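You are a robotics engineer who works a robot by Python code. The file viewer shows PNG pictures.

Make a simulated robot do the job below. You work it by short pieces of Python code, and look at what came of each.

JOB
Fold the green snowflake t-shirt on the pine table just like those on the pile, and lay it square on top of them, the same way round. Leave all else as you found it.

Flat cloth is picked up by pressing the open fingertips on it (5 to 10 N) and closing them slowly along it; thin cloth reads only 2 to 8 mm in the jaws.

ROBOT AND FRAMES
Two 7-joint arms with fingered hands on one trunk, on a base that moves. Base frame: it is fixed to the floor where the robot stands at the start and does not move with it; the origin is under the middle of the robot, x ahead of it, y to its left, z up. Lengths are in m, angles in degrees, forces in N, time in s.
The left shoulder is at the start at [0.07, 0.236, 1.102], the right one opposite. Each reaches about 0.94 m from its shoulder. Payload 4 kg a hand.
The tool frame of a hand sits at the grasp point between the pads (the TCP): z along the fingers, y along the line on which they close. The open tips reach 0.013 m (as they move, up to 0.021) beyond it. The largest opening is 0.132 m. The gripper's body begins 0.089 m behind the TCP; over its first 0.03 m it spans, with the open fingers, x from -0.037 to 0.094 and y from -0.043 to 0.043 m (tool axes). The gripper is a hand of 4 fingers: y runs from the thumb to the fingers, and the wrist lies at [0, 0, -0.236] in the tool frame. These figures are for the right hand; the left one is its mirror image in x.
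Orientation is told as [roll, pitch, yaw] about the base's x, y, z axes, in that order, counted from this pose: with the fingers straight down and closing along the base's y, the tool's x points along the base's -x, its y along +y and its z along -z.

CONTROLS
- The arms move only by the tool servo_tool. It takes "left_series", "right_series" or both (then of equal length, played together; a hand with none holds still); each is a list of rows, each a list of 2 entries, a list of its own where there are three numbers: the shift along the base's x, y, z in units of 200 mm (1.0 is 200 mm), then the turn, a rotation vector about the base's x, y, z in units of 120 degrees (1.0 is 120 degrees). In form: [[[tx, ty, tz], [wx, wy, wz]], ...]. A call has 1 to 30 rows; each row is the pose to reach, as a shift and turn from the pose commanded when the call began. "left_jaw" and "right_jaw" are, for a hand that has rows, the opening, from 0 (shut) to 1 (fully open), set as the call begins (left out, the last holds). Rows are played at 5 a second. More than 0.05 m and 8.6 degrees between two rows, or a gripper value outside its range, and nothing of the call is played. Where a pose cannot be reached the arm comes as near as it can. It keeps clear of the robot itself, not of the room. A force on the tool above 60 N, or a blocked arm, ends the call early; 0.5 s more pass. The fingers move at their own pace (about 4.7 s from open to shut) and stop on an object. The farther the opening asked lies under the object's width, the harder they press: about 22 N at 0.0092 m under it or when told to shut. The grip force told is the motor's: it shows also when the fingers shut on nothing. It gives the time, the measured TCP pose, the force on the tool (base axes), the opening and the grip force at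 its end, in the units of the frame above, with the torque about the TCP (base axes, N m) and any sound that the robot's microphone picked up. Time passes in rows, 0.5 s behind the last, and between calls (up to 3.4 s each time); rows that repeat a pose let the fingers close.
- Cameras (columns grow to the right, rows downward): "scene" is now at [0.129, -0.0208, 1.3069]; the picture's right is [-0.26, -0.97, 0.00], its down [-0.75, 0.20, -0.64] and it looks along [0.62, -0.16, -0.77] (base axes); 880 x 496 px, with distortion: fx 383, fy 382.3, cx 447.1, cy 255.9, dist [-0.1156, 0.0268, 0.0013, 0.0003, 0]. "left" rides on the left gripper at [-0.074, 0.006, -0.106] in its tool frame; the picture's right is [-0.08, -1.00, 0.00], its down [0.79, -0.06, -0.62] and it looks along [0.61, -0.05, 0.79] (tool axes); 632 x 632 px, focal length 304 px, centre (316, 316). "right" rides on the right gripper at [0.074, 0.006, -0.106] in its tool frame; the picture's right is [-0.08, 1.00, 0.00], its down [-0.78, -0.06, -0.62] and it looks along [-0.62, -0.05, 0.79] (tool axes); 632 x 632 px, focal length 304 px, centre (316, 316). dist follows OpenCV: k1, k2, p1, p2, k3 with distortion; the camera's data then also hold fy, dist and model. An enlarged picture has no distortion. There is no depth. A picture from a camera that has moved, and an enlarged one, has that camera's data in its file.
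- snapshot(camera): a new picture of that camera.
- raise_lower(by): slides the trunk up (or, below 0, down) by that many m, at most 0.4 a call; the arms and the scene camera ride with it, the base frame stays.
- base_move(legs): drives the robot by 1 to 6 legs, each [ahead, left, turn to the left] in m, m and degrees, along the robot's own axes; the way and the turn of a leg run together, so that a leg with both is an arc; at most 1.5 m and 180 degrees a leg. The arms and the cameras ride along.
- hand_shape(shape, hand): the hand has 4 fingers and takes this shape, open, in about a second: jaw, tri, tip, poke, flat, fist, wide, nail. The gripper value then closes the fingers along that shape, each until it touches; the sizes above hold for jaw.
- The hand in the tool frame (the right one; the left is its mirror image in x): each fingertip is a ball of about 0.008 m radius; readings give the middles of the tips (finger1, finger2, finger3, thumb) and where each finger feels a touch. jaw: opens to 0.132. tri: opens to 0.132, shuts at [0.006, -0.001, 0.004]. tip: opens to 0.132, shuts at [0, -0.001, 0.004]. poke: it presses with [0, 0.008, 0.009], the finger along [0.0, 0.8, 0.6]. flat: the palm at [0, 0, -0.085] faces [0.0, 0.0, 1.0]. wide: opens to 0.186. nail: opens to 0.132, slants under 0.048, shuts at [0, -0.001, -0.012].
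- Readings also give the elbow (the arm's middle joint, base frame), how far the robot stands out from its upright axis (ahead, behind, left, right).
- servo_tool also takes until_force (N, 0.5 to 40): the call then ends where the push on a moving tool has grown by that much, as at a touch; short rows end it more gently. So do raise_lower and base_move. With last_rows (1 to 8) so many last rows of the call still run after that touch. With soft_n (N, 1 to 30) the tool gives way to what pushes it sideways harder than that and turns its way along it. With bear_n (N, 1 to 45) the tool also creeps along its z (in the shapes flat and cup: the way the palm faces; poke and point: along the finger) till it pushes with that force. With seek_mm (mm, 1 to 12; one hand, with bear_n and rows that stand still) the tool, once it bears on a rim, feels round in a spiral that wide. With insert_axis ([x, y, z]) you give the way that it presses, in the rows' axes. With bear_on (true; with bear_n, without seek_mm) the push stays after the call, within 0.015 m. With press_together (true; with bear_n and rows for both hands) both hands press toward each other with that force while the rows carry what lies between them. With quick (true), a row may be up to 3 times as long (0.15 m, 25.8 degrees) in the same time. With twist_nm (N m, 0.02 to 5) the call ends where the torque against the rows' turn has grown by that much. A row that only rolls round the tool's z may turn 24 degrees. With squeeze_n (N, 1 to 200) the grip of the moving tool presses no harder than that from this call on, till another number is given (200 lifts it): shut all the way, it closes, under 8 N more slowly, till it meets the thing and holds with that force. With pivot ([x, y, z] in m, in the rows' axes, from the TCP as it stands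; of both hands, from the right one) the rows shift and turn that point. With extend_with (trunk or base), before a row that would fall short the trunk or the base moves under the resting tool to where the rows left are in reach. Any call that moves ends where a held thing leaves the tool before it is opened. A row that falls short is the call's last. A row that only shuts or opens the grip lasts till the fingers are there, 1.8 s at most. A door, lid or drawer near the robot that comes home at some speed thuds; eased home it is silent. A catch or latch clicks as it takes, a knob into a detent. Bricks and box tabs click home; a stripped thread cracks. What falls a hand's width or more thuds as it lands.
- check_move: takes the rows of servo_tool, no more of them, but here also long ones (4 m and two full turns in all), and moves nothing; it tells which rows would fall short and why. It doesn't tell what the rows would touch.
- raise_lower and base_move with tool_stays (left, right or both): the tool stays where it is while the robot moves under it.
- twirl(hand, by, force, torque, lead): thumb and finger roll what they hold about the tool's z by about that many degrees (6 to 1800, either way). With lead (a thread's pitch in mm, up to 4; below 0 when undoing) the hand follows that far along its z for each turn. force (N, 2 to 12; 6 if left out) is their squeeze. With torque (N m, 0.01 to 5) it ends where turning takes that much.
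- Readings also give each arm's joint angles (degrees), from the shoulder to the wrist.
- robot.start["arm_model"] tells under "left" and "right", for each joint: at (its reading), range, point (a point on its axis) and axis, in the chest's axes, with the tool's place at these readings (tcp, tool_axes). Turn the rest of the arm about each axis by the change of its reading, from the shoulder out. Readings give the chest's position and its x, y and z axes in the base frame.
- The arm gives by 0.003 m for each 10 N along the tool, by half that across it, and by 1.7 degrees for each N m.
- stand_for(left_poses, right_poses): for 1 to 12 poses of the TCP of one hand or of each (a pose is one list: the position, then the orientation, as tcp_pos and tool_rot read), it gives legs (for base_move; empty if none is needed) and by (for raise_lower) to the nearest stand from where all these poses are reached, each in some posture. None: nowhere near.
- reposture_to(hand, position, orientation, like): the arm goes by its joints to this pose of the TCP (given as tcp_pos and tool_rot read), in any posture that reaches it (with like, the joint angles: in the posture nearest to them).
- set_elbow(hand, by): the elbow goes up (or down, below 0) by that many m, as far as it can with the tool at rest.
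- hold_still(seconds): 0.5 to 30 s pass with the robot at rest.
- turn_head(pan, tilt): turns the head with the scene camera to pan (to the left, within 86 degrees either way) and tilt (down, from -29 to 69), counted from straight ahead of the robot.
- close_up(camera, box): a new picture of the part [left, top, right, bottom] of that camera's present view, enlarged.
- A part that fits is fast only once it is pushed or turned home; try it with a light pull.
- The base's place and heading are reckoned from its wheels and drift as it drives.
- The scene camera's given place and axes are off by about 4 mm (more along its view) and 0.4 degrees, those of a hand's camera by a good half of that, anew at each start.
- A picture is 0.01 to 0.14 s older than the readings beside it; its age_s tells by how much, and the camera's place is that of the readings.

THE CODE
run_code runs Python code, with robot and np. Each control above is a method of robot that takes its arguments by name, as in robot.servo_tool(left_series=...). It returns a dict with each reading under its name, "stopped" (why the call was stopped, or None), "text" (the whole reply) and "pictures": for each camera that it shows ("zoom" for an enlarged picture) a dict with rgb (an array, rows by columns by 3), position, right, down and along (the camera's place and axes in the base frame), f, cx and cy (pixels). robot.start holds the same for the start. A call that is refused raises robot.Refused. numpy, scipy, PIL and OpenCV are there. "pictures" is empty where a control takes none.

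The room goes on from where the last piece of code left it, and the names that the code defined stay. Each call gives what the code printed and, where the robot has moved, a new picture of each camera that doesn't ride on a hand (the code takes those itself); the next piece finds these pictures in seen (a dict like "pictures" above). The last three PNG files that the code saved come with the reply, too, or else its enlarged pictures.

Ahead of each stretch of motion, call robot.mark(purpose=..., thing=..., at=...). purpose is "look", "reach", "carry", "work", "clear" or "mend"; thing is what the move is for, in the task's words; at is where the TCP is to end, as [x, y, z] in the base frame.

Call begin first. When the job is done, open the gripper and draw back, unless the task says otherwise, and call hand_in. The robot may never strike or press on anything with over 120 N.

Request:
begin()

```text
The code runs in /workdir/runs/start0.
t: 0.0
left_tcp_pos: [0.4744, 0.085, 0.9625]
left_tool_rot: [0.6, 0.3, -0.2]
left_contact_force: [0.0, 0.0, 0.0]
left_moment: [0.0, 0.0, 0.0]
left_grip_width: 0.1318
left_grip_force: 0.0
left_shape: jaw
left_fingertips: [[-0.0232, 0.0738, 0.0051], [0.0003, 0.0739, 0.0049], [0.0231, 0.074, 0.0046], [-0.0003, -0.0761, 0.0037]]
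left_joint angles: [133.1, 21.2, -114.1, 108.3, -71.4, 35.7, -95.9]
left_elbow: [0.323, 0.334, 1.3211]
right_tcp_pos: [0.4423, -0.3138, 1.0117]
right_tool_rot: [0.0, 0.3, 0.5]
right_contact_force: [0.0, 0.0, 0.0]
right_moment: [0.0, 0.0, 0.0]
right_grip_width: 0.1318
right_grip_force: 0.0
right_shape: jaw
right_fingertips: [[0.0233, 0.0741, 0.0052], [-0.0002, 0.0742, 0.0048], [-0.0229, 0.0738, 0.0057], [-0.0003, -0.0746, 0.0044]]
right_joint angles: [-19.2, 136.8, 35.7, 116.1, -74.3, 41.8, 54.3]
right_elbow: [0.1809, -0.46, 1.344]
trunk travel left (down, up): [-0.581, 0.359]
robot x, y, heading: [-0.0026, -0.0016, 0.1]
stands out: [0.58, 0.29, 0.4, 0.55]
chest position: [0.0033, -0.0008, 1.1016]
chest axes: [[1.0, 0.0, -0.0031], [0.0, 1.0, 0.0008], [0.0031, -0.0008, 1.0]]
head pan, tilt: [-14.8, 50.3]
at 0 s; pictures: scene
```

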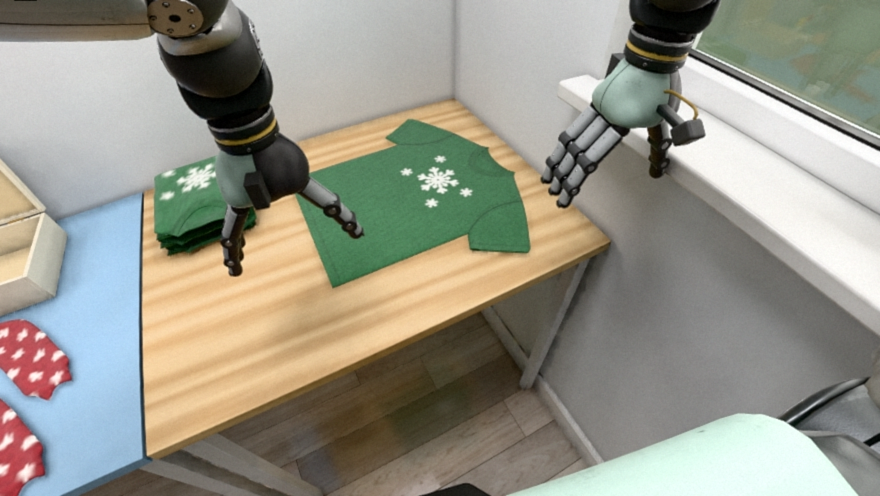

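```python
from PIL import Image
import cv2
print(robot.start.keys())
print(robot.start["text"] if "text" in robot.start else "")
print(robot.start["arm_model"])
p=robot.start["pictures"]["scene"]
print({k:v for k,v in p.items() if k!='rgb'})
def save(p,name):
    Image.fromarray(p['rgb']).save(name)
L=robot.snapshot(camera="left")["pictures"]; print(L.keys())
L0=L['left']; save(L0,'left0.png')
R0=robot.snapshot(camera="right")["pictures"]['right']; save(R0,'right0.png')
Z0=robot.close_up(camera="scene",box=[130,130,290,280])["pictures"]['zoom']; save(Z0,'z0.png')
for q in (L0,R0,Z0): print({k:v for k,v in q.items() if k!='rgb'})
S0=p
```

```text
dict_keys(['stopped', 'text', 't', 'left_tcp_pos', 'left_tool_rot', 'left_contact_force', 'left_moment', 'left_grip_width', 'left_grip_force', 'left_shape', 'left_fingertips', 'left_joint angles', 'left_elbow', 'right_tcp_pos', 'right_tool_rot', 'right_contact_force', 'right_moment', 'right_grip_width', 'right_grip_force', 'right_shape', 'right_fingertips', 'right_joint angles', 'right_elbow', 'trunk travel left (down, up)', 'robot x, y, heading', 'stands out', 'chest position', 'chest axes', 'head pan, tilt', 'pictures', 'arm_model'])
t: 0.0
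left_tcp_pos: [0.4744, 0.085, 0.9625]
left_tool_rot: [0.6, 0.3, -0.2]
left_contact_force: [0.0, 0.0, 0.0]
left_moment: [0.0, 0.0, 0.0]
left_grip_width: 0.1318
left_grip_force: 0.0
left_shape: jaw
left_fingertips: [[-0.0232, 0.0738, 0.0051], [0.0003, 0.0739, 0.0049], [0.0231, 0.074, 0.0046], [-0.0003, -0.0761, 0.0037]]
left_joint angles: [133.1, 21.2, -114.1, 108.3, -71.4, 35.7, -95.9]
left_elbow: [0.323, 0.334, 1.3211]
right_tcp_pos: [0.4423, -0.3138, 1.0117]
right_tool_rot: [0.0, 0.3, 0.5]
right_contact_force: [0.0, 0.0, 0.0]
right_moment: [0.0, 0.0, 0.0]
right_grip_width: 0.1318
right_grip_force: 0.0
right_shape: jaw
right_fingertips: [[0.0233, 0.0741, 0.0052], [-0.0002, 0.0742, 0.0048], [-0.0229, 0.0738, 0.0057], [-0.0003, -0.0746, 0.0044]]
right_joint angles: [-19.2, 136.8, 35.7, 116.1, -74.3, 41.8, 54.3]
right_elbow: [0.1809, -0.46, 1.344]
trunk travel left (down, up): [-0.581, 0.359]
robot x, y, heading: [-0.0026, -0.0016, 0.1]
stands out: [0.58, 0.29, 0.4, 0.55]
chest position: [0.0033, -0.0008, 1.1016]
chest axes: [[1.0, 0.0, -0.0031], [0.0, 1.0, 0.0008], [0.0031, -0.0008, 1.0]]
head pan, tilt: [-14.8, 50.3]
{'left': {'at': [133.14, 21.18, -114.05, 108.29, -71.37, 35.71, -95.91], 'range': [[-66.0, 170.0], [-23.0, 147.0], [-147.0, 147.0], [2.0, 144.0], [-84.0, 84.0], [-115.0, 115.0], [-172.0, 172.0]], 'point': [[0.0666, 0.1631, 0.0004], [0.0666, 0.2364, 0.0003], [0.1373, 0.2741, 0.0669], [0.3186, 0.3354, 0.2202], [0.4225, 0.0794, 0.1639], [0.4682, 0.0845, 0.1003], [0.4682, 0.085, 0.0453]], 'axis': [[0.0, -1.0, 0.0008], [-0.6861, 0.0006, 0.7275], [-0.6784, -0.3619, -0.6394], [0.5194, 0.3794, -0.7657], [-0.8072, -0.0764, -0.5853], [-0.1, 0.995, 0.008], [-0.0013, -0.0082, 1.0]], 'slides': [False, False, False, False, False, False, False], 'tcp': [0.4685, 0.0865, -0.136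], 'tool_axes': [[-1.0, 0.003, -0.0013], [0.003, 1.0, 0.0082], [0.0013, 0.0082, -1.0]]}, 'right': {'at': [-19.18, 136.76, 35.67, 116.09, -74.33, 41.85, 54.3], 'range': [[-66.0, 170.0], [-23.0, 147.0], [-147.0, 147.0], [2.0, 144.0], [-84.0, 84.0], [-115.0, 115.0], [-172.0, 172.0]], 'point': [[0.0666, -0.1614, 0.0006], [0.0666, -0.2346, 0.0007], [0.0913, -0.306, 0.0725], [0.1772, -0.459, 0.2437], [0.3931, -0.2812, 0.2081], [0.4359, -0.3115, 0.1498], [0.436, -0.3116, 0.0948]], 'axis': [[0.0, -1.0, 0.0008], [-0.9455, 0.0003, 0.3256], [0.2372, -0.6845, 0.6894], [-0.3702, 0.5924, 0.7156], [0.608, -0.4279, 0.6688], [0.5763, 0.8172, -0.0011], [0.0012, -0.0022, -1.0]], 'slides': [False, False, False, False, False, False, False], 'tcp': [0.4362, -0.312, -0.0866], 'tool_axes': [[-1.0, -0.0089, -0.0011], [-0.0089, 1.0, -0.0022], [0.0012, -0.0022, -1.0]]}}
{'position': array([ 0.129 , -0.0208,  1.3069]), 'right': array([-0.2551, -0.9669,  0.    ]), 'down': array([-0.7457,  0.1967, -0.6366]), 'along': array([ 0.6156, -0.1624, -0.7712]), 'f': 383.0, 'cx': 447.1, 'cy': 255.9, 'fy': 382.3, 'dist': array([-0.1156,  0.0268,  0.0013,  0.0003,  0.    ]), 'model': 'radial', 'age_s': 0.033}
dict_keys(['left'])
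{'position': array([0.5486, 0.09  , 1.0684]), 'right': array([ 0.074 , -0.9972, -0.0104]), 'down': array([-0.7817, -0.0646,  0.6203]), 'along': array([-0.6192, -0.0378, -0.7843]), 'f': 303.6, 'cx': 316.0, 'cy': 316.0, 'age_s': 0.017}
{'position': array([ 0.3692, -0.3087,  1.1181]), 'right': array([ 6.890e-02,  9.976e-01, -9.000e-04]), 'down': array([ 0.7888, -0.0539,  0.6123]), 'along': array([ 0.6107, -0.0429, -0.7907]), 'f': 303.6, 'cx': 316.0, 'cy': 316.0, 'age_s': 0.032}
{'position': array([ 0.129 , -0.0208,  1.3069]), 'right': array([-0.2551, -0.9669,  0.    ]), 'down': array([-0.7457,  0.1967, -0.6366]), 'along': array([ 0.6156, -0.1624, -0.7712]), 'f': 1158.6, 'cx': 1208.3, 'cy': 419.5, 'age_s': 0.033}
at 0 s; pictures: left0.png, right0.png, z0.png
```

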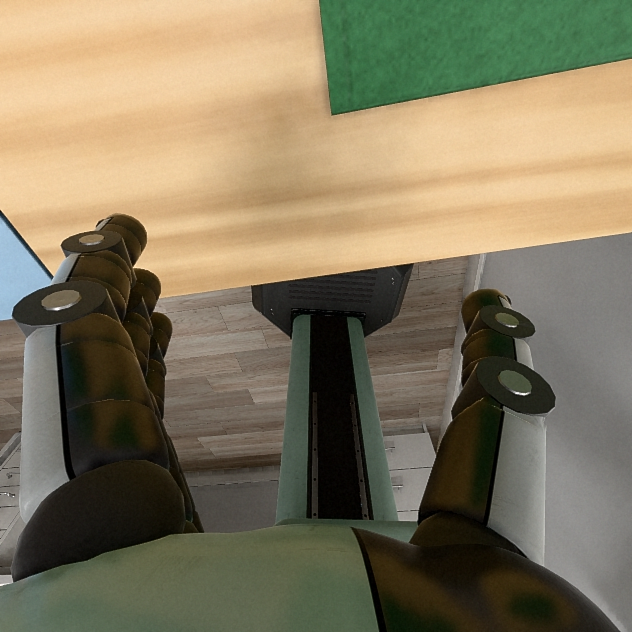

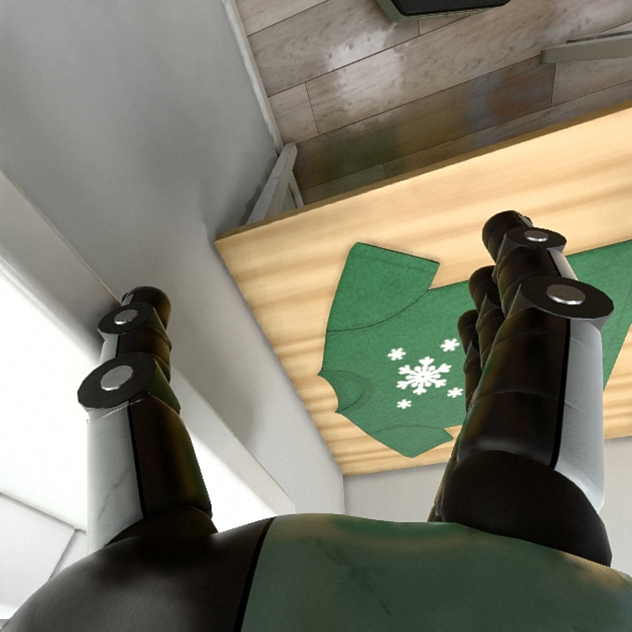

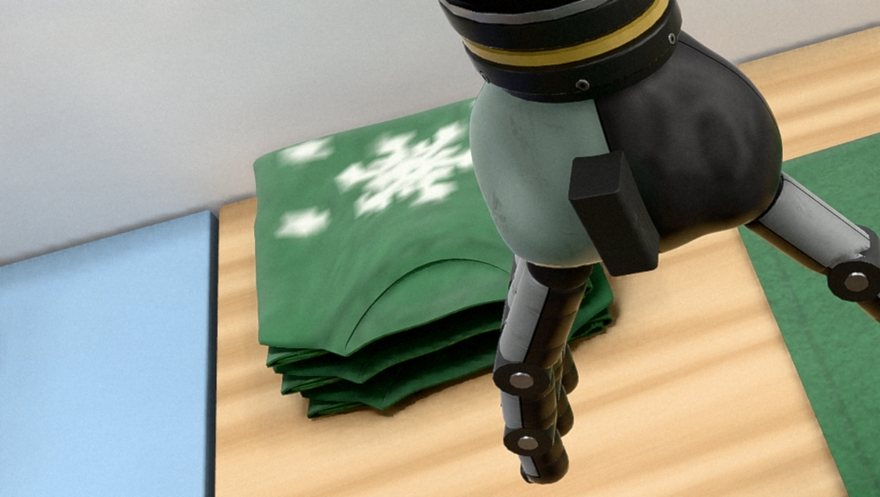

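```python
Z1=robot.close_up(camera="scene",box=[280,100,560,300])["pictures"]['zoom']; save(Z1,'z1.png')
Z2=robot.close_up(camera="scene",box=[145,195,265,265])["pictures"]['zoom']; save(Z2,'z2.png')
Z3=robot.close_up(camera="right",box=[290,220,500,480])["pictures"]['zoom']; save(Z3,'z3.png')
for q in (Z1,Z2,Z3): print(q['rgb'].shape,{k:v for k,v in q.items() if k!='rgb'})
```

```text
(497, 880, 3) {'position': array([ 0.129 , -0.0208,  1.3069]), 'right': array([-0.2551, -0.9669,  0.    ]), 'down': array([-0.7457,  0.1967, -0.6366]), 'along': array([ 0.6156, -0.1624, -0.7712]), 'f': 914.2, 'cx': 509.3, 'cy': 389.7, 'age_s': 0.033}
(497, 880, 3) {'position': array([ 0.129 , -0.0208,  1.3069]), 'right': array([-0.2551, -0.9669,  0.    ]), 'down': array([-0.7457,  0.1967, -0.6366]), 'along': array([ 0.6156, -0.1624, -0.7712]), 'f': 2424.9, 'cx': 2064.0, 'cy': 428.2, 'age_s': 0.033}
(632, 632, 3) {'position': array([ 0.3692, -0.3087,  1.1181]), 'right': array([ 6.890e-02,  9.976e-01, -9.000e-04]), 'down': array([ 0.7888, -0.0539,  0.6123]), 'along': array([ 0.6107, -0.0429, -0.7907]), 'f': 737.9, 'cx': 124.0, 'cy': 233.4, 'age_s': 0.032}
at 0 s; pictures: z1.png, z2.png, z3.png
```

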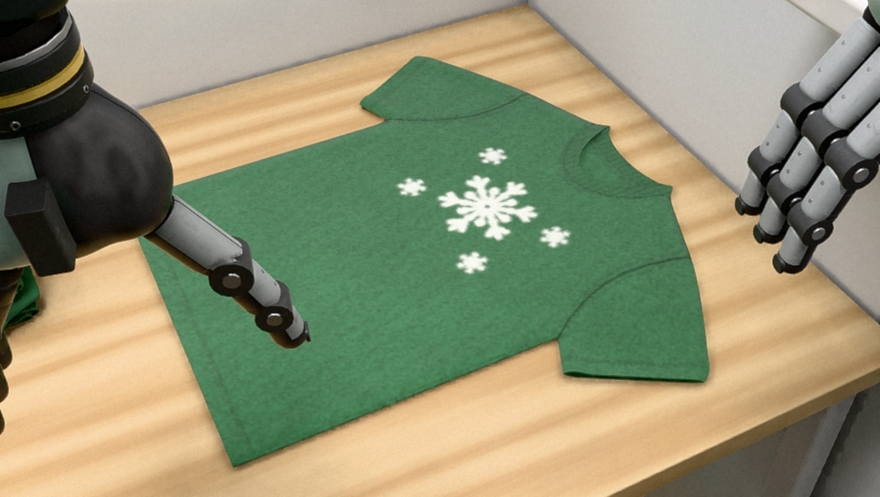

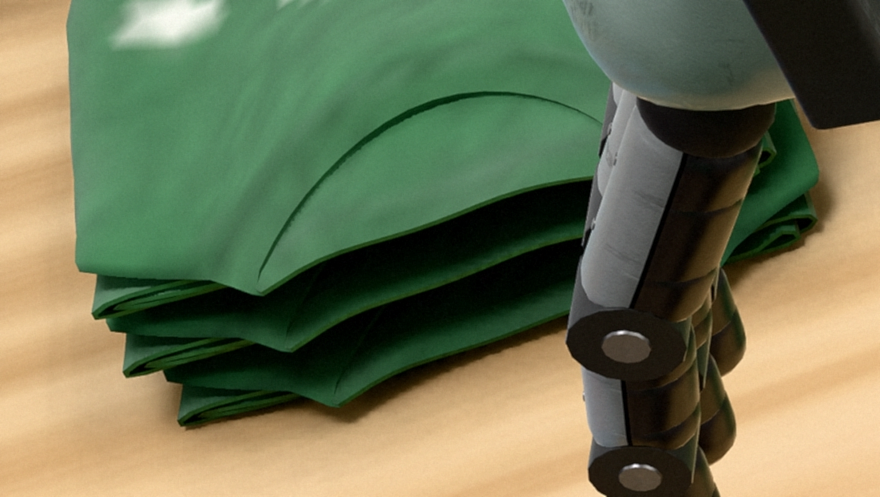

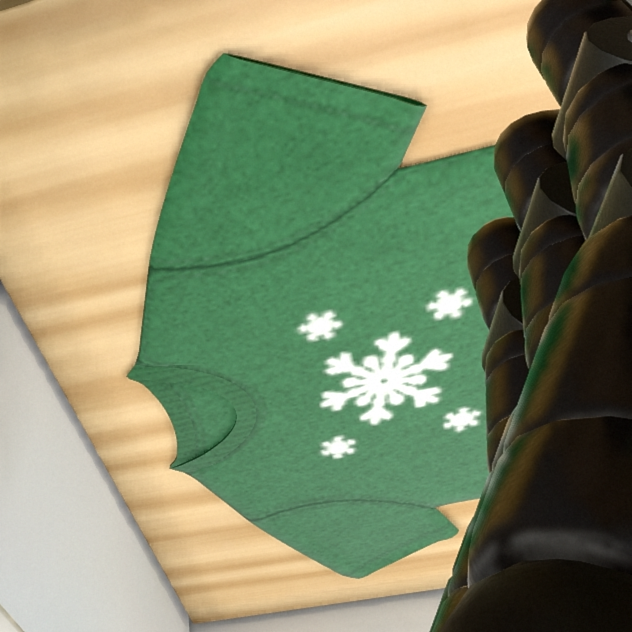

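```python
def ray(p,u,v):
    if 'dist' in p and p['dist'] is not None:
        K=np.array([[p['f'],0,p['cx']],[0,p.get('fy',p['f']),p['cy']],[0,0,1]])
        xy=cv2.undistortPointsIter(np.array([[[u,v]]],float),K,np.array(p['dist'],float),None,None,(cv2.TERM_CRITERIA_COUNT|cv2.TERM_CRITERIA_EPS,100,1e-9))[0,0]
    else:
        xy=np.array([(u-p['cx'])/p['f'],(v-p['cy'])/p['f']])
    d=xy[0]*np.array(p['right'])+xy[1]*np.array(p['down'])+np.array(p['along'])
    return np.array(p['position']),d/np.linalg.norm(d)
def onz(p,u,v,z):
    o,d=ray(p,u,v); return o+d*(z-o[2])/d[2]
def tri(*obs):
    A=np.zeros((3,3));b=np.zeros(3);R=[]
    for p,u,v in obs:
        o,d=ray(p,u,v);M=np.eye(3)-np.outer(d,d);A+=M;b+=M@o;R.append((o,M))
    x=np.linalg.solve(A,b)
    return x,[round(float(np.linalg.norm(M@(x-o))),4) for o,M in R]
def proj(p,X):
    X=np.asarray(X,float);D=X-np.array(p['position'])
    z=D@np.array(p['along']);x=D@np.array(p['right'])/z;y=D@np.array(p['down'])/z
    if 'dist' in p and p['dist'] is not None:
        k1,k2,p1,p2,k3=p['dist'];r2=x*x+y*y;k=1+k1*r2+k2*r2**2+k3*r2**3
        x,y=x*k+2*p1*x*y+p2*(r2+2*x*x),y*k+p1*(r2+2*y*y)+2*p2*x*y
    u=p['f']*x+p['cx'];v=p.get('fy',p['f'])*y+p['cy']
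    u=np.where(z>0.01,u,-1e4)
    return u,v
def topview(p,z,xr=(0.25,1.0),yr=(-0.6,0.45),s=1000,grid=0.05,name=None):
    xs=np.arange(xr[1],xr[0],-1/s);ys=np.arange(yr[1],yr[0],-1/s)
    X,Y=np.meshgrid(xs,ys,indexing='ij')
    u,v=proj(p,np.stack([X,Y,np.full_like(X,z)],-1))
    im=cv2.remap(np.ascontiguousarray(p['rgb']),u.astype(np.float32),v.astype(np.float32),cv2.INTER_CUBIC)
    if grid:
        ov=im.copy()
        for x in np.arange(np.ceil(xr[0]/grid)*grid,xr[1],grid):
            r=int(round((xr[1]-x)*s));cv2.line(ov,(0,r),(im.shape[1],r),(0,0,255),1)
        for y in np.arange(np.ceil(yr[0]/grid)*grid,yr[1],grid):
            c=int(round((yr[1]-y)*s));cv2.line(ov,(c,0),(c,im.shape[0]),(0,0,255),1)
        im=cv2.addWeighted(ov,0.3,im,0.7,0)
        for x in np.arange(np.ceil(xr[0]/grid)*grid,xr[1],grid):
            r=int(round((xr[1]-x)*s));cv2.putText(im,f"{x:.2f}",(2,r-2),0,0.38,(255,0,0),1)
        for y in np.arange(np.ceil(yr[0]/grid)*grid,yr[1],grid):
            c=int(round((yr[1]-y)*s));cv2.putText(im,f"{y:.2f}",(c+1,12),0,0.38,(255,0,0),1)
    if name: Image.fromarray(im).save(name)
    return im
np.set_printoptions(precision=4,suppress=True)
print('hem near',tri((Z1,233,466),(L0,332,114)))
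print('sleeve near top',tri((Z1,708,381),(Z3,223,53)))
print('sleeve near bot',tri((Z1,563,375),(Z3,426,104)))
print('armpit near',tri((Z1,559,338),(Z3,402,168)))
print('neck near',tri((Z1,672,187),(Z3,127,375)))
print('neck far',tri((Z1,609,126),(Z3,170,467)))
print('flake',tri((Z1,487,207),(Z3,386,380)))
print('far sleeve',tri((Z1,417,56),(Z3,358,577)))
print('table corner',tri((S0,611,242),(R0,215,241)))
print('table corner far',tri((Z1,527,4),(Z3,190,623)))
```

```text
hem near (array([0.527 , 0.0753, 0.7853]), [0.0036, 0.0036])
sleeve near top (array([ 0.5157, -0.2735,  0.7894]), [0.0027, 0.0027])
sleeve near bot (array([ 0.5503, -0.1722,  0.7877]), [0.0027, 0.0027])
armpit near (array([ 0.585 , -0.1794,  0.7908]), [0.0031, 0.0031])
neck near (array([ 0.7378, -0.3327,  0.7889]), [0.0027, 0.0027])
neck far (array([ 0.8385, -0.3073,  0.7909]), [0.0026, 0.0026])
flake (array([ 0.7494, -0.1637,  0.7927]), [0.0031, 0.0031])
far sleeve (array([ 0.9999, -0.1513,  0.7962]), [0.0026, 0.0026])
table corner (array([ 0.5108, -0.4423,  0.7736]), [0.0025, 0.0025])
table corner far (array([ 1.0892, -0.2954,  0.7889]), [0.0033, 0.0033])
at 0 s; pictures: none, as the robot has not moved
```

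```python
topview(S0,0.787,xr=(0.25,1.15),yr=(-0.55,0.65),s=1000,name='top0.png');
```

```text
at 0 s; pictures: top0.png
```

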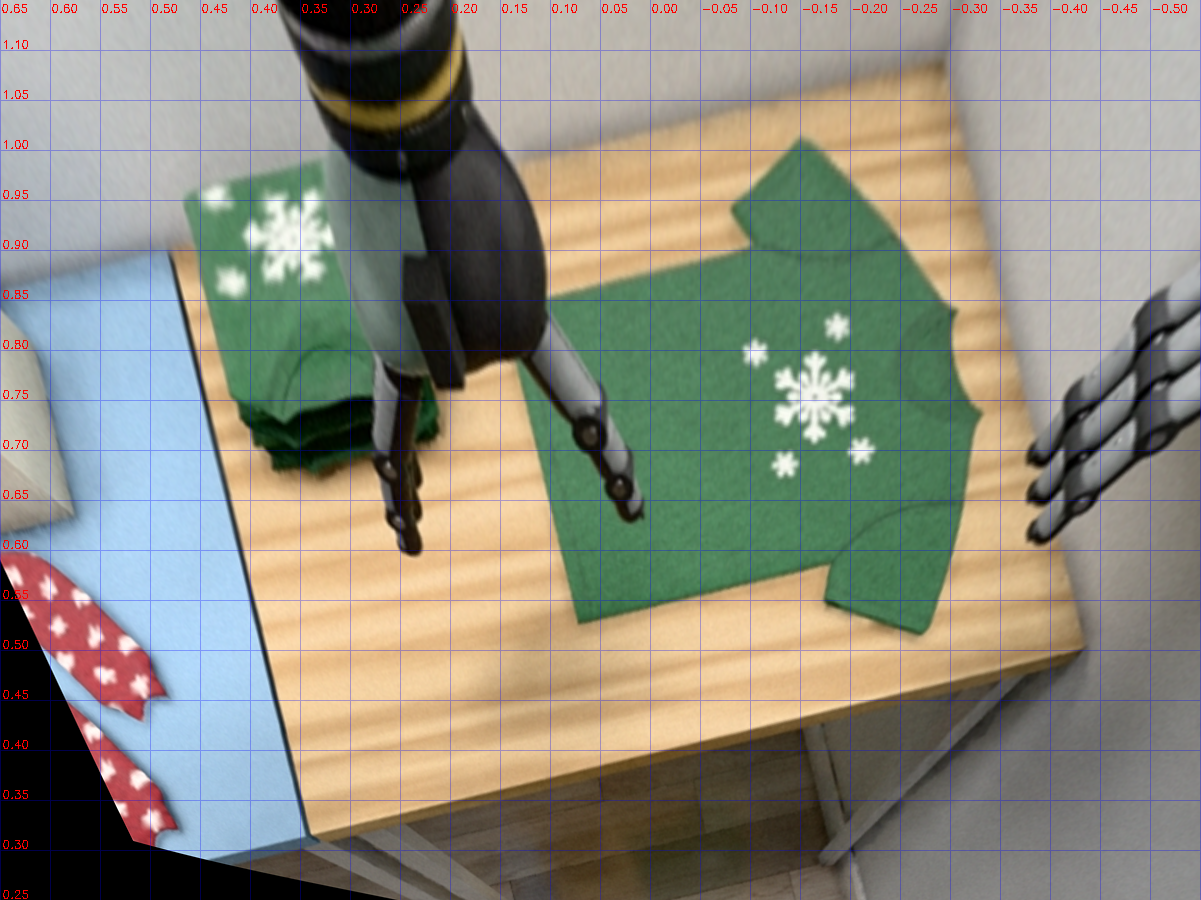

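```python
zt=0.787
cNR=onz(S0,611,242,zt);cNL=onz(S0,147,455,zt);cFR=onz(Z1,527,4,zt);cFL=onz(Z0,219,208,zt)
print(cNR,cNL,cFR,cFL,np.linalg.norm(cNR-cNL),np.linalg.norm(cNR-cFR),np.linalg.norm(cNL-cFL))
vv=(cNL-cNR)+(cFL-cFR);vv/=np.linalg.norm(vv);uu=np.array([vv[1],-vv[0],0]);print(uu,np.degrees(np.arctan2(uu[1],uu[0])))
def T(X): 
    d=np.asarray(X)-cNR; return np.array([d@uu,d@vv,X[2]])
for n,(a,b) in dict(hemN=(233,466),slNtop=(708,381),slNbot=(563,375),armN=(559,338),shN=(692,258),neckN=(672,187),neckF=(609,126),shF=(528,94),slFtop=(417,56),slFbot=(361,104),armF=(386,121),flake=(487,207)).items():
    print(n,T(onz(Z1,a,b,zt+0.002)))
Z4=robot.close_up(camera="scene",box=[520,30,880,330])["pictures"]['zoom']; save(Z4,'z4.png')
Z5=robot.close_up(camera="right",box=[0,150,380,560])["pictures"]['zoom']; save(Z5,'z5.png')
```

```text
[ 0.4991 -0.4329  0.787 ] [0.3164 0.3387 0.787 ] [ 1.0861 -0.294   0.787 ] [0.8986 0.4771 0.787 ] 0.792875190191003 0.603231675042927 0.5984447906008503
[0.9724 0.2333 0.    ] 13.493851620136038
hemN [0.1429 0.484  0.789 ]
slNtop [0.0505 0.151  0.789 ]
slNbot [0.1064 0.2426 0.789 ]
armN [0.1402 0.2263 0.789 ]
shN [0.1661 0.0829 0.789 ]
neckN [0.2517 0.0438 0.789 ]
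neckF [0.3577 0.0437 0.789 ]
shF [0.4424 0.086  0.789 ]
slFtop [0.5595 0.1545 0.789 ]
slFbot [0.5054 0.2401 0.789 ]
armF [0.4671 0.2298 0.789 ]
flake [0.3057 0.2031 0.789 ]
at 0 s; pictures: z4.png, z5.png
```

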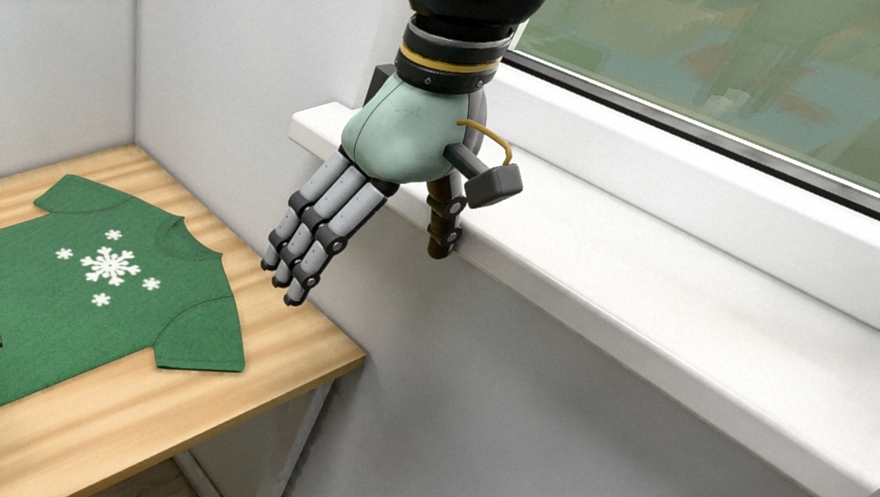

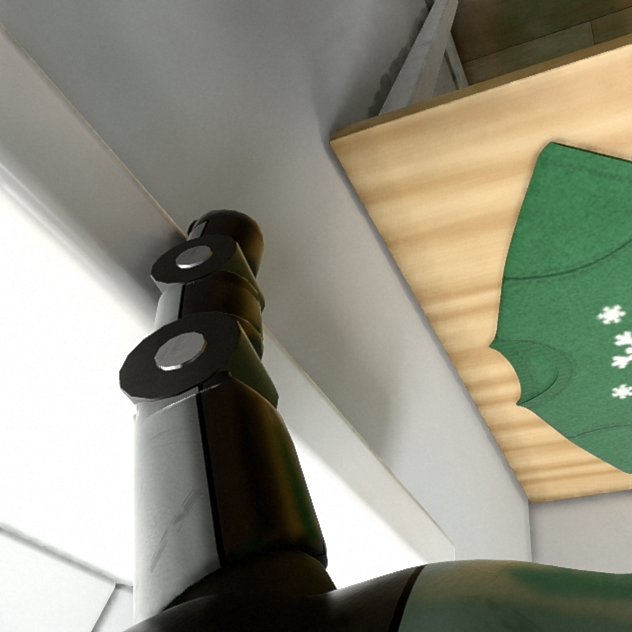

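```python
x,e=tri((Z4,288,135),(Z5,455,548));print('sill lower corner',x,e,T(x))
for z in (x[2],):
    print(T(onz(Z4,790,497,z)),T(onz(Z5,0,30,z)))
from scipy.spatial.transform import Rotation as Rot
from scipy.optimize import least_squares
AM=robot.start['arm_model']
R_down=np.array([[-1,0,0],[0,1,0],[0,0,-1.]])
def Rrpy(r): return Rot.from_euler('xyz',r,degrees=True).as_matrix()@R_down
def rpy(Rm): return Rot.from_matrix(Rm@R_down.T).as_euler('xyz',degrees=True)
def fk(h,q):
    m=AM[h];Rm=np.eye(3);t=np.zeros(3);pts=[]
    for i in range(7):
        a=np.array(m['axis'][i]);a=a/np.linalg.norm(a);p=np.array(m['point'][i])
        pts.append(Rm@p+t)
        Ri=Rot.from_rotvec(a*np.radians(q[i]-m['at'][i])).as_matrix()
        t=t+Rm@(p-Ri@p);Rm=Rm@Ri
    return Rm@np.array(m['tcp'])+t,Rm@np.array(m['tool_axes']).T,np.array(pts)
print(fk('left',AM['left']['at']))
```

```text
sill lower corner [ 0.6532 -0.3454  1.01  ] [0.0025, 0.0025] [0.1703 0.0491 1.01  ]
[-0.3144  0.0691  1.01  ] [-0.1065  0.0452  1.01  ]
(array([ 0.4685,  0.0865, -0.136 ]), array([[-1.    ,  0.003 ,  0.0013],
       [ 0.003 ,  1.    ,  0.0082],
       [-0.0013,  0.0082, -1.    ]]), array([[0.0666, 0.1631, 0.0004],
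       [0.0666, 0.2364, 0.0003],
       [0.1373, 0.2741, 0.0669],
       [0.3186, 0.3354, 0.2202],
       [0.4225, 0.0794, 0.1639],
       [0.4682, 0.0845, 0.1003],
       [0.4682, 0.085 , 0.0453]]))
at 0 s; pictures: none, as the robot has not moved
```

```python
def ik(h,P,Rm,q0,w=0.002,qc=None):
    lo,hi=np.array(AM[h]['range']).T
    q0=np.clip(q0,lo+1,hi-1)
    qc=(lo+hi)/2 if qc is None else qc
    def f(q):
        p,r,_=fk(h,q)
        return np.r_[(p-P)*10,Rot.from_matrix(r@Rm.T).as_rotvec()*2,w*((q-qc)/((hi-lo)/2))**3*10]
    s=least_squares(f,q0,bounds=(lo,hi))
    p,r,pts=fk(h,s.x)
    return s.x,np.linalg.norm(p-P),np.degrees(np.linalg.norm(Rot.from_matrix(r@Rm.T).as_rotvec())),pts
def Rt(yaw,fwd=0,left=0):
    # table-aligned frame; fwd: fingers tilt forward (+u); left: fingers tilt to +v
    return Rot.from_euler('x',left,degrees=True).as_matrix()@Rot.from_euler('y',-fwd,degrees=True).as_matrix()@Rrpy([0,0,yaw])
seqR=[((0.394,0.085,0.795),-90,0),((0.48,0.17,1.15),-90,35),((0.08,0.17,0.81),-90,40),((0.41,0.26,0.795),-90,0),((0.1,0.26,0.81),-90,30),((0.11,0.15,0.795),0,0),((0.11,0.55,0.81),0,0),((0.4,0.61,0.85),90,30)]
seqL=[((0.394,0.46,0.795),90,0),((0.48,0.545,1.15),90,35),((0.08,0.545,0.81),90,40),((0.33,0.55,0.795),90,0),((0.19,0.55,0.81),90,30),((0.24,0.15,0.795),0,0),((0.24,0.55,0.81),0,0),((0.4,0.75,0.85),90,30)]
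for ch in [(-0.24,0.45,1.25),(-0.28,0.45,1.2)]:
  print('chest',ch)
  for h,seq in (('right',seqR),('left',seqL)):
    q=np.array(AM[h]['at'])
    for P,yaw,fw in seq:
        q,ep,er,pts=ik(h,np.array(P)-np.array(ch),Rt(yaw,fw),q)
        print(h,P,yaw,fw,np.round(q).astype(int),round(ep,3),round(er,1),'elbow',np.round(pts[3]+ch,2))
```

```text
chest (-0.24, 0.45, 1.25)
right (0.394, 0.085, 0.795) -90 0 [-66 147  16  87 -22  17 146] 0.048 10.0 elbow [0.11 0.03 1.34]
right (0.48, 0.17, 1.15) -90 35 [-50 142  53  89 -57   5 141] 0.0 0.0 elbow [0.06 0.02 1.42]
right (0.08, 0.17, 0.81) -90 40 [-13  74 -67 143  53 -51  37] 0.0 0.0 elbow [-0.19 -0.11  1.13]
right (0.41, 0.26, 0.795) -90 0 [  37   -2  -10   65   24 -102  -14] 0.0 0.0 elbow [0.06 0.23 0.99]
right (0.1, 0.26, 0.81) -90 30 [  6  60 -67 143  18 -79  61] 0.0 0.0 elbow [-0.14 -0.07  1.06]
right (0.11, 0.15, 0.795) 0 0 [  81   65 -110  126  -68  -19   58] 0.0 0.0 elbow [-0.   -0.09  1.21]
right (0.11, 0.55, 0.81) 0 0 [  91   -9 -114   99  -66   -3  107] 0.0 0.0 elbow [0.16 0.3  1.24]
right (0.4, 0.61, 0.85) 90 30 [ 51 -14 -54  57 -45 -76 -82] 0.0 0.0 elbow [0.1  0.32 1.06]
left (0.394, 0.46, 0.795) 90 0 [  84   -9 -122   38  -66   20  -37] 0.0 0.0 elbow [0.16 0.6  1.2 ]
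left (0.48, 0.545, 1.15) 90 35 [ 123   17 -115   82  -65    2  -24] 0.0 0.0 elbow [0.12 0.76 1.43]
left (0.08, 0.545, 0.81) 90 40 [  93  -23 -145  136  -84  -49   81] 0.01 5.9 elbow [0.14 0.53 1.24]
left (0.33, 0.55, 0.795) 90 0 [  89   15 -116   76  -64    5  -28] 0.0 0.0 elbow [0.17 0.75 1.23]
left (0.19, 0.55, 0.81) 90 30 [  91   16 -127  125  -68  -48   19] 0.0 0.0 elbow [0.17 0.76 1.24]
left (0.24, 0.15, 0.795) 0 0 [  64  -23  -80   47  -70  -30 -122] 0.033 14.6 elbow [0.11 0.52 1.12]
left (0.24, 0.55, 0.81) 0 0 [  93   21 -119  100  -62   -1 -103] 0.0 0.0 elbow [0.16 0.79 1.26]
left (0.4, 0.75, 0.85) 90 30 [ 70  54 -85  96 -54 -30 -59] 0.0 0.0 elbow [0.04 0.95 1.18]
chest (-0.28, 0.45, 1.2)
right (0.394, 0.085, 0.795) -90 0 [-66 147  23  80 -29  23 142] 0.039 10.7 elbow [0.07 0.04 1.3 ]
right (0.48, 0.17, 1.15) -90 35 [-55 147  64  71 -65   8 130] 0.0 0.0 elbow [0.05 0.05 1.37]
right (0.08, 0.17, 0.81) -90 40 [-66 114  -3 144  30 -53  89] 0.019 3.6 elbow [-0.07 -0.1   1.23]
right (0.41, 0.26, 0.795) -90 0 [-66 147  36  92 -30  12 151] 0.079 19.3 elbow [0.07 0.04 1.3 ]
right (0.1, 0.26, 0.81) -90 30 [-66 147  26 144 -32 -50 172] 0.01 4.8 elbow [0.07 0.04 1.3 ]
right (0.11, 0.15, 0.795) 0 0 [-59 133  26 126 -46  -3  66] 0.0 0.0 elbow [ 0.01 -0.03  1.31]
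right (0.11, 0.55, 0.81) 0 0 [-66 147  51 132 -29  -3  90] 0.135 29.0 elbow [0.07 0.05 1.31]
right (0.4, 0.61, 0.85) 90 30 [-66 147  51 113 -19 -13 -25] 0.212 32.6 elbow [0.07 0.05 1.31]
left (0.394, 0.46, 0.795) 90 0 [  91  -16 -146   31  -53   46  -26] 0.0 0.0 elbow [0.12 0.57 1.18]
left (0.48, 0.545, 1.15) 90 35 [ 124   11 -116   66  -66   10  -33] 0.0 0.0 elbow [0.08 0.72 1.38]
left (0.08, 0.545, 0.81) 90 40 [ 103  -23 -141  141  -84  -45   82] 0.002 1.5 elbow [0.1  0.53 1.25]
left (0.33, 0.55, 0.795) 90 0 [  95   11 -119   69  -65   14  -31] 0.0 0.0 elbow [0.13 0.73 1.21]
left (0.19, 0.55, 0.81) 90 30 [  99   19 -124  125  -66  -39   14] 0.0 0.0 elbow [0.12 0.78 1.24]
left (0.24, 0.15, 0.795) 0 0 [  75  -23  -87   46  -70  -16 -116] 0.037 15.8 elbow [0.08 0.52 1.12]
left (0.24, 0.55, 0.81) 0 0 [ 101   19 -120   96  -63    8 -105] 0.0 0.0 elbow [0.12 0.78 1.25]
left (0.4, 0.75, 0.85) 90 30 [ 82  50 -92  91 -57 -23 -56] 0.0 0.0 elbow [0.03 0.93 1.17]
at 0 s; pictures: none, as the robot has not moved
```

```python
robot.mark(purpose="look",thing="floor to the left of the pine table",at=[0.474,0.085,0.9625])
r=robot.turn_head(pan=50,tilt=55)
q0=np.array(AM['right']['at']);q1=np.array([100,25,-115,100,-68,10,0])
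for s in np.linspace(0,1,11):
    p,Rm,pts=fk('right',q0+(q1-q0)*s);print(round(s,1),np.round(p,2),np.round(pts[3],3),np.round(pts[5],2))
```

```text
0.0 [ 0.44 -0.31 -0.09] [ 0.177 -0.459  0.244] [ 0.44 -0.31  0.15]
0.1 [ 0.43 -0.39 -0.09] [ 0.122 -0.51   0.207] [ 0.41 -0.41  0.14]
0.2 [ 0.42 -0.43 -0.13] [ 0.085 -0.55   0.149] [ 0.39 -0.49  0.1 ]
0.3 [ 0.42 -0.43 -0.18] [ 0.075 -0.574  0.081] [ 0.38 -0.52  0.03]
0.4 [ 0.43 -0.39 -0.24] [ 0.092 -0.582  0.014] [ 0.4  -0.52 -0.04]
0.5 [ 0.45 -0.33 -0.28] [ 0.134 -0.574 -0.04 ] [ 0.43 -0.47 -0.1 ]
0.6 [ 0.46 -0.24 -0.31] [ 0.192 -0.552 -0.073] [ 0.46 -0.4  -0.14]
0.7 [ 0.46 -0.17 -0.33] [ 0.258 -0.515 -0.078] [ 0.49 -0.31 -0.15]
0.8 [ 0.46 -0.11 -0.35] [ 0.318 -0.469 -0.057] [ 0.5  -0.23 -0.15]
0.9 [ 0.46 -0.09 -0.37] [ 0.365 -0.415 -0.014] [ 0.51 -0.16 -0.14]
1.0 [ 0.49 -0.11 -0.37] [ 0.391 -0.355  0.045] [ 0.51 -0.12 -0.13]
at 2 s; pictures: scene
```

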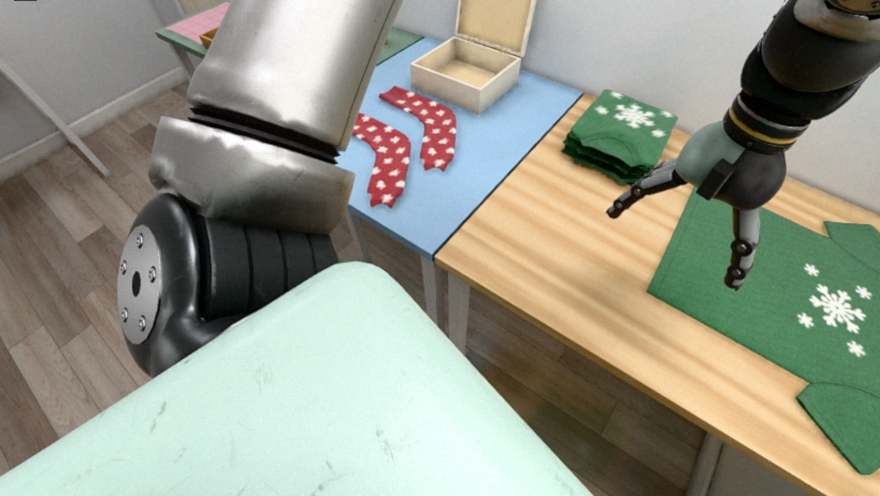

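```python
S1=seen['scene'];print({k:v for k,v in S1.items() if k!='rgb'})
Z6=robot.close_up(camera="scene",box=[545,80,700,195])["pictures"]['zoom']; save(Z6,'z6.png')
Z7=robot.close_up(camera="scene",box=[555,125,665,190])["pictures"]['zoom']; save(Z7,'z7.png')
Z8=robot.close_up(camera="scene",box=[630,170,880,490])["pictures"]['zoom']; save(Z8,'z8.png')
```

```text
{'position': array([0.1009, 0.0546, 1.3007]), 'right': array([ 0.7649, -0.6442, -0.0029]), 'down': array([-0.5299, -0.6266, -0.5714]), 'along': array([ 0.3663,  0.4386, -0.8206]), 'f': 383.0, 'cx': 447.1, 'cy': 255.9, 'fy': 382.3, 'dist': array([-0.1156,  0.0268,  0.0013,  0.0003,  0.    ]), 'model': 'radial', 'age_s': 0.016}
at 2 s; pictures: z6.png, z7.png, z8.png
```

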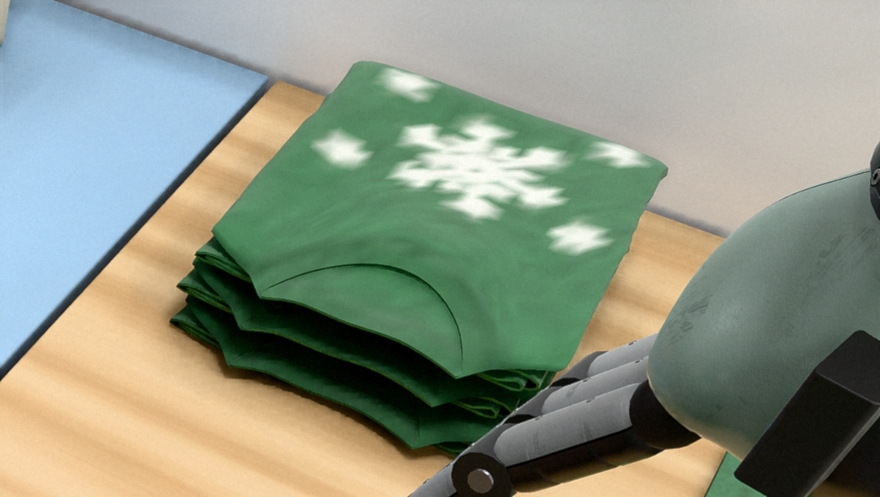

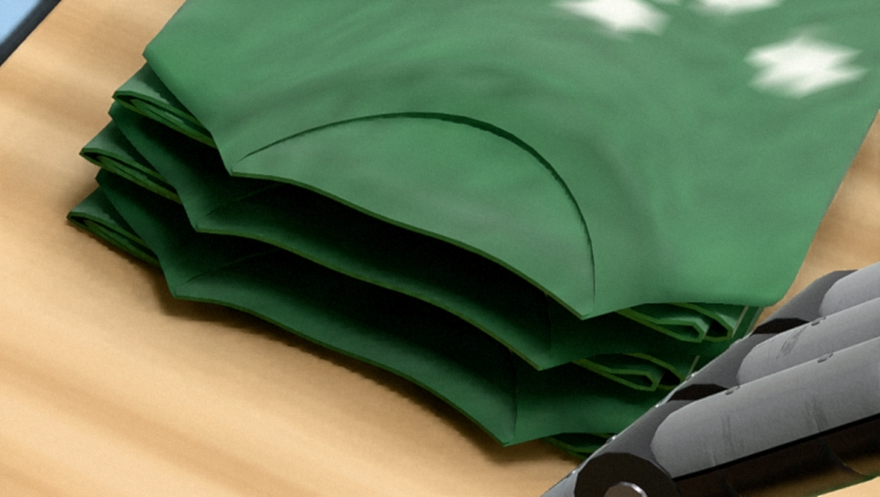

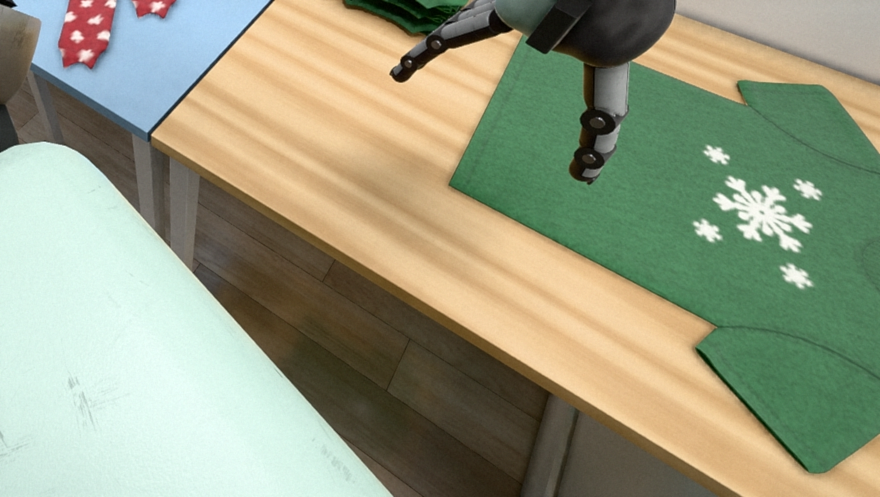

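```python
print('flat flakes',[T(onz(Z1,a,b,zt+0.002))[:2] for a,b in ((493,156),(412,187),(555,237),(472,262))])
print('check S1 hem',T(onz(Z8,450,184,zt+.002)),'corner',T(onz(Z8,154,143,zt)),T(onz(Z6,277,82,zt)))
print('tri neckL',tri((Z2,259,294),(Z7,232,174)),'cornerL',tri((Z2,77,268),(Z7,144,53)), tri((Z0,254,162),(Z6,358,62)),tri((Z2,335,407),(Z7,174,296)))
for z in (0.82,0.83,0.84,0.85):
    P={n:T(onz(Z6,a,b,z))[:2] for n,(a,b) in dict(nL=(259,296),nR=(458,378),cNL=(213,232),cNR=(568,369),cFL=(358,61),cFR=(668,168),f1=(341,149),f2=(579,237),f3=(407,84),f4=(617,154),big=(480,168)).items()}
    print(z,P);print('  neck',np.linalg.norm(P['nL']-P['nR']),'w',np.linalg.norm(P['cNL']-P['cNR']),np.linalg.norm(P['cFL']-P['cFR']),'f',np.linalg.norm(P['f1']-P['f2']),np.linalg.norm(P['f3']-P['f4']))
print('bottom',T(onz(Z7,67,219,zt+0.003)),T(onz(Z7,174,296,zt+0.015)),T(onz(Z7,507,445,zt+0.015)))
```

```text
flat flakes [array([0.3685, 0.1643]), array([0.3624, 0.2496]), array([0.243 , 0.1703]), array([0.2486, 0.2467])]
check S1 hem [0.1448 0.4855 0.789 ] corner [-0.0061  0.7866  0.787 ] [0.6052 0.7959 0.787 ]
tri neckL (array([0.6871, 0.3393, 0.8228]), [0.0007, 0.0007]) cornerL (array([0.7065, 0.3868, 0.826 ]), [0.0007, 0.0007]) (array([0.8806, 0.4267, 0.8313]), [0.0016, 0.0016]) (array([0.6843, 0.3419, 0.7793]), [0.0009, 0.0009])
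0.82 {'nL': array([0.3687, 0.7095]), 'nR': array([0.3689, 0.6077]), 'cNL': array([0.4019, 0.7504]), 'cNR': array([0.406 , 0.5678]), 'cFL': array([0.5963, 0.7524]), 'cFR': array([0.5968, 0.5771]), 'f1': array([0.5094, 0.726 ]), 'f2': array([0.5094, 0.5963]), 'f3': array([0.5905, 0.7207]), 'f4': array([0.5934, 0.6032]), 'big': array([0.5372, 0.6587])}
  neck 0.10172080306007515 w 0.18269934778212082 0.17532972354173507 f 0.12963183335158476 0.11748901464184967
0.83 {'nL': array([0.3553, 0.7065]), 'nR': array([0.3555, 0.6069]), 'cNL': array([0.3878, 0.7466]), 'cNR': array([0.3919, 0.5677]), 'cFL': array([0.5782, 0.7486]), 'cFR': array([0.5787, 0.5769]), 'f1': array([0.4931, 0.7227]), 'f2': array([0.4931, 0.5957]), 'f3': array([0.5726, 0.7175]), 'f4': array([0.5754, 0.6024]), 'big': array([0.5204, 0.6568])}
  neck 0.09960470563839667 w 0.17889865404835503 0.17168234006884686 f 0.12693510288868512 0.11504489118352108
0.84 {'nL': array([0.3419, 0.7035]), 'nR': array([0.3422, 0.6061]), 'cNL': array([0.3738, 0.7428]), 'cNR': array([0.3777, 0.5677]), 'cFL': array([0.5601, 0.7447]), 'cFR': array([0.5606, 0.5767]), 'f1': array([0.4768, 0.7194]), 'f2': array([0.4768, 0.5951]), 'f3': array([0.5546, 0.7143]), 'f4': array([0.5574, 0.6017]), 'big': array([0.5035, 0.6549])}
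  neck 0.09748860821671851 w 0.17509796031458913 0.16803495659595866 f 0.12423837242578546 0.1126007677251926
0.85 {'nL': array([0.3286, 0.7006]), 'nR': array([0.3288, 0.6052]), 'cNL': array([0.3597, 0.739 ]), 'cNR': array([0.3636, 0.5677]), 'cFL': array([0.542 , 0.7408]), 'cFR': array([0.5425, 0.5765]), 'f1': array([0.4606, 0.716 ]), 'f2': array([0.4606, 0.5945]), 'f3': array([0.5366, 0.7111]), 'f4': array([0.5393, 0.6009]), 'big': array([0.4866, 0.6529])}
  neck 0.09537251079504025 w 0.17129726658082353 0.16438757312307042 f 0.12154164196288594 0.110156644266864
bottom [0.3613 0.7469 0.79  ] [0.3346 0.7043 0.802 ] [0.3331 0.6084 0.802 ]
at 2 s; pictures: none, as the robot has not moved
```

```python
import time
def _rv(a,t):
    K=np.array([[0,-a[2],a[1]],[a[2],0,-a[0]],[-a[1],a[0],0]]);return np.eye(3)+np.sin(t)*K+(1-np.cos(t))*K@K
_M={h:dict(a=[np.array(a)/np.linalg.norm(a) for a in AM[h]['axis']],p=np.array(AM[h]['point']),at=np.array(AM[h]['at']),tcp=np.array(AM[h]['tcp']),R=np.array(AM[h]['tool_axes']).T,lo=np.array(AM[h]['range'])[:,0],hi=np.array(AM[h]['range'])[:,1]) for h in AM}
def fkj(h,q):
    m=_M[h];Rm=np.eye(3);t=np.zeros(3);pts=[];ax=[]
    for i in range(7):
        a=m['a'][i];p=m['p'][i];pts.append(Rm@p+t);ax.append(Rm@a)
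        Ri=_rv(a,np.radians(q[i]-m['at'][i]));t=t+Rm@(p-Ri@p);Rm=Rm@Ri
    P=Rm@m['tcp']+t;pts=np.array(pts);ax=np.array(ax)
    J=np.vstack([np.cross(ax,P-pts).T,ax.T])
    return P,Rm@m['R'],pts,J
def ik2(h,P,Rm,q0,it=60,cen=0.0):
    m=_M[h];q=np.array(q0,float);mid=(m['lo']+m['hi'])/2;hw=(m['hi']-m['lo'])/2
    for k in range(it):
        p,r,pts,J=fkj(h,q)
        e=np.r_[P-p,Rot.from_matrix(Rm@r.T).as_rotvec()]
        if np.linalg.norm(e)<1e-4 and (cen==0 or k>20):break
        Jp=J.T@np.linalg.inv(J@J.T+1e-4*np.eye(6));dq=Jp@e
        if cen and k<it-8: dq+=(np.eye(7)-Jp@J)@(-cen*((q-mid)/hw)**5)
        dq*=min(1,0.3/max(1e-9,np.abs(dq).max()))
        q=np.clip(q+np.degrees(dq),m['lo'],m['hi'])
    p,r,pts,J=fkj(h,q)
    return q,np.linalg.norm(P-p)+0.1*np.linalg.norm(Rot.from_matrix(Rm@r.T).as_rotvec()),pts
def show(h,seq,ch,hd,q):
    Rh=Rot.from_euler('z',hd,degrees=True).as_matrix()
    for P,yaw,fw in seq:
        q,e,pts=ik2(h,Rh.T@(np.array(P)-ch),Rh.T@Rt(yaw,fw),q,cen=0.3)
        print(' ',h,P,yaw,fw,np.round(q).astype(int),round(e,3),'elbow',np.round(Rh@pts[3]+ch,2))
seqR=[((0.394,0.085,0.795),-90,0),((0.46,0.14,1.15),-90,45),((0.25,0.14,0.95),-90,40),((0.08,0.14,0.81),-90,35),((0.41,0.21,0.795),-90,0),((0.1,0.21,0.81),-90,30)]
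seqL=[((0.394,0.46,0.795),90,0),((0.46,0.515,1.15),90,45),((0.25,0.515,0.95),90,40),((0.08,0.515,0.81),90,35),((0.32,0.515,0.795),90,0),((0.2,0.515,0.81),90,30)]
for ch,hd in [((-0.24,0.45,1.28),0),((-0.26,0.40,1.25),0),((-0.24,0.5,1.25),-10)]:
    print(ch,hd)
    show('right',seqR,np.array(ch),hd,[50,10,-30,70,0,-80,0])
    show('left',seqL,np.array(ch),hd,[90,15,-116,76,-64,5,-28])
```

```text
(-0.24, 0.45, 1.28) 0
  right (0.394, 0.085, 0.795) -90 0 [ 34   7  12  63  -4 -98  -9] 0.0 elbow [0.04 0.16 1.01]
  right (0.46, 0.14, 1.15) -90 45 [  41    1   10  106    7 -102  -16] 0.0 elbow [0.08 0.21 1.04]
  right (0.25, 0.14, 0.95) -90 40 [ -4  -1   4 136  47 -93 -50] 0.0 elbow [-0.17  0.22  0.93]
  right (0.08, 0.14, 0.81) -90 35 [  -1  -23   41  140   84  -89 -147] 0.176 elbow [-0.15  0.33  0.95]
  right (0.41, 0.21, 0.795) -90 0 [ 39  -1  -9  56  46 -97 -39] 0.0 elbow [0.07 0.22 1.03]
  right (0.1, 0.21, 0.81) -90 30 [-41   8   0 139  -8 -67  15] 0.0 elbow [-0.37  0.17  1.  ]
  left (0.394, 0.46, 0.795) 90 0 [  79  -13 -121   27  -66   20  -43] 0.0 elbow [0.15 0.58 1.2 ]
  left (0.46, 0.515, 1.15) 90 45 [ 115   20 -106   94  -68  -20  -16] 0.0 elbow [0.14 0.77 1.42]
  left (0.25, 0.515, 0.95) 90 40 [ 109    7 -125  128  -72  -39   31] 0.0 elbow [0.16 0.7  1.38]
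  left (0.08, 0.515, 0.81) 90 35 [  86  -23 -145  128  -84  -47   81] 0.027 elbow [0.14 0.53 1.24]
  left (0.32, 0.515, 0.795) 90 0 [  82   11 -111   71  -66    0  -29] 0.0 elbow [0.17 0.72 1.22]
  left (0.2, 0.515, 0.81) 90 30 [  79   16 -118  116  -73  -52   12] 0.0 elbow [0.16 0.75 1.2 ]
(-0.26, 0.4, 1.25) 0
  right (0.394, 0.085, 0.795) -90 0 [  37    5    7   64   -2 -101   -7] 0.0 elbow [0.04 0.13 0.99]
  right (0.46, 0.14, 1.15) -90 45 [  45    2    1  102    8 -103   -8] 0.0 elbow [0.08 0.15 1.03]
  right (0.25, 0.14, 0.95) -90 40 [ -2   7  -5 137  27 -95 -18] 0.0 elbow [-0.17  0.12  0.91]
  right (0.08, 0.14, 0.81) -90 35 [-23 -23  26 144  10 -74 -68] 0.197 elbow [-0.29  0.29  0.94]
  right (0.41, 0.21, 0.795) -90 0 [ 40  -3  -8  58  21 -99 -13] 0.0 elbow [0.06 0.19 1.01]
  right (0.1, 0.21, 0.81) -90 30 [ -9  50 -49 140  29 -79  37] 0.0 elbow [-0.21 -0.08  1.01]
  left (0.394, 0.46, 0.795) 90 0 [  82   -5 -115   31  -70   16  -49] 0.0 elbow [0.14 0.57 1.19]
  left (0.46, 0.515, 1.15) 90 45 [ 116   26 -104   92  -68  -18  -25] 0.0 elbow [0.1  0.76 1.39]
  left (0.25, 0.515, 0.95) 90 40 [ 110   22 -122  131  -72  -40   18] 0.0 elbow [0.12 0.74 1.35]
  left (0.08, 0.515, 0.81) 90 35 [  93  -21 -147  137  -84  -52   80] 0.005 elbow [0.13 0.5  1.24]
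  left (0.32, 0.515, 0.795) 90 0 [  87   17 -113   73  -66    4  -32] 0.0 elbow [0.15 0.71 1.22]
  left (0.2, 0.515, 0.81) 90 30 [  81   28 -114  122  -71  -51    2] 0.0 elbow [0.12 0.78 1.19]
(-0.24, 0.5, 1.25) -10
  right (0.394, 0.085, 0.795) -90 0 [ 46   5   6  48 -11 -94  -7] 0.0 elbow [0.05 0.18 1.04]
  right (0.46, 0.14, 1.15) -90 45 [  50   -6   10   94   -1 -100  -15] 0.0 elbow [0.07 0.24 1.05]
  right (0.25, 0.14, 0.95) -90 40 [  7  -3   4 129  38 -99 -51] 0.0 elbow [-0.14  0.26  0.91]
  right (0.08, 0.14, 0.81) -90 35 [  -8  -23   22  135   84  -94 -124] 0.007 elbow [-0.21  0.38  0.93]
  right (0.41, 0.21, 0.795) -90 0 [ 49  -7  -9  43  41 -93 -40] 0.0 elbow [0.07 0.26 1.05]
  right (0.1, 0.21, 0.81) -90 30 [-22 -14  -5 137  61 -82 -78] 0.0 elbow [-0.29  0.36  0.93]
  left (0.394, 0.46, 0.795) 90 0 [  83    3 -110   48  -70    8  -33] 0.0 elbow [0.2  0.65 1.2 ]
  left (0.46, 0.515, 1.15) 90 45 [ 124   23 -113   99  -72  -15   -6] 0.0 elbow [0.16 0.78 1.43]
  left (0.25, 0.515, 0.95) 90 40 [ 118    3 -128  132  -73  -30   47] 0.0 elbow [0.18 0.66 1.4 ]
  left (0.08, 0.515, 0.81) 90 35 [  92  -23 -139  132  -84  -35   92] 0.042 elbow [0.15 0.51 1.24]
  left (0.32, 0.515, 0.795) 90 0 [  87   20 -112   82  -67    0  -17] 0.0 elbow [0.21 0.75 1.22]
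  left (0.2, 0.515, 0.81) 90 30 [  92    7 -128  122  -74  -42   38] 0.0 elbow [0.21 0.68 1.25]
at 2 s; pictures: none, as the robot has not moved
```

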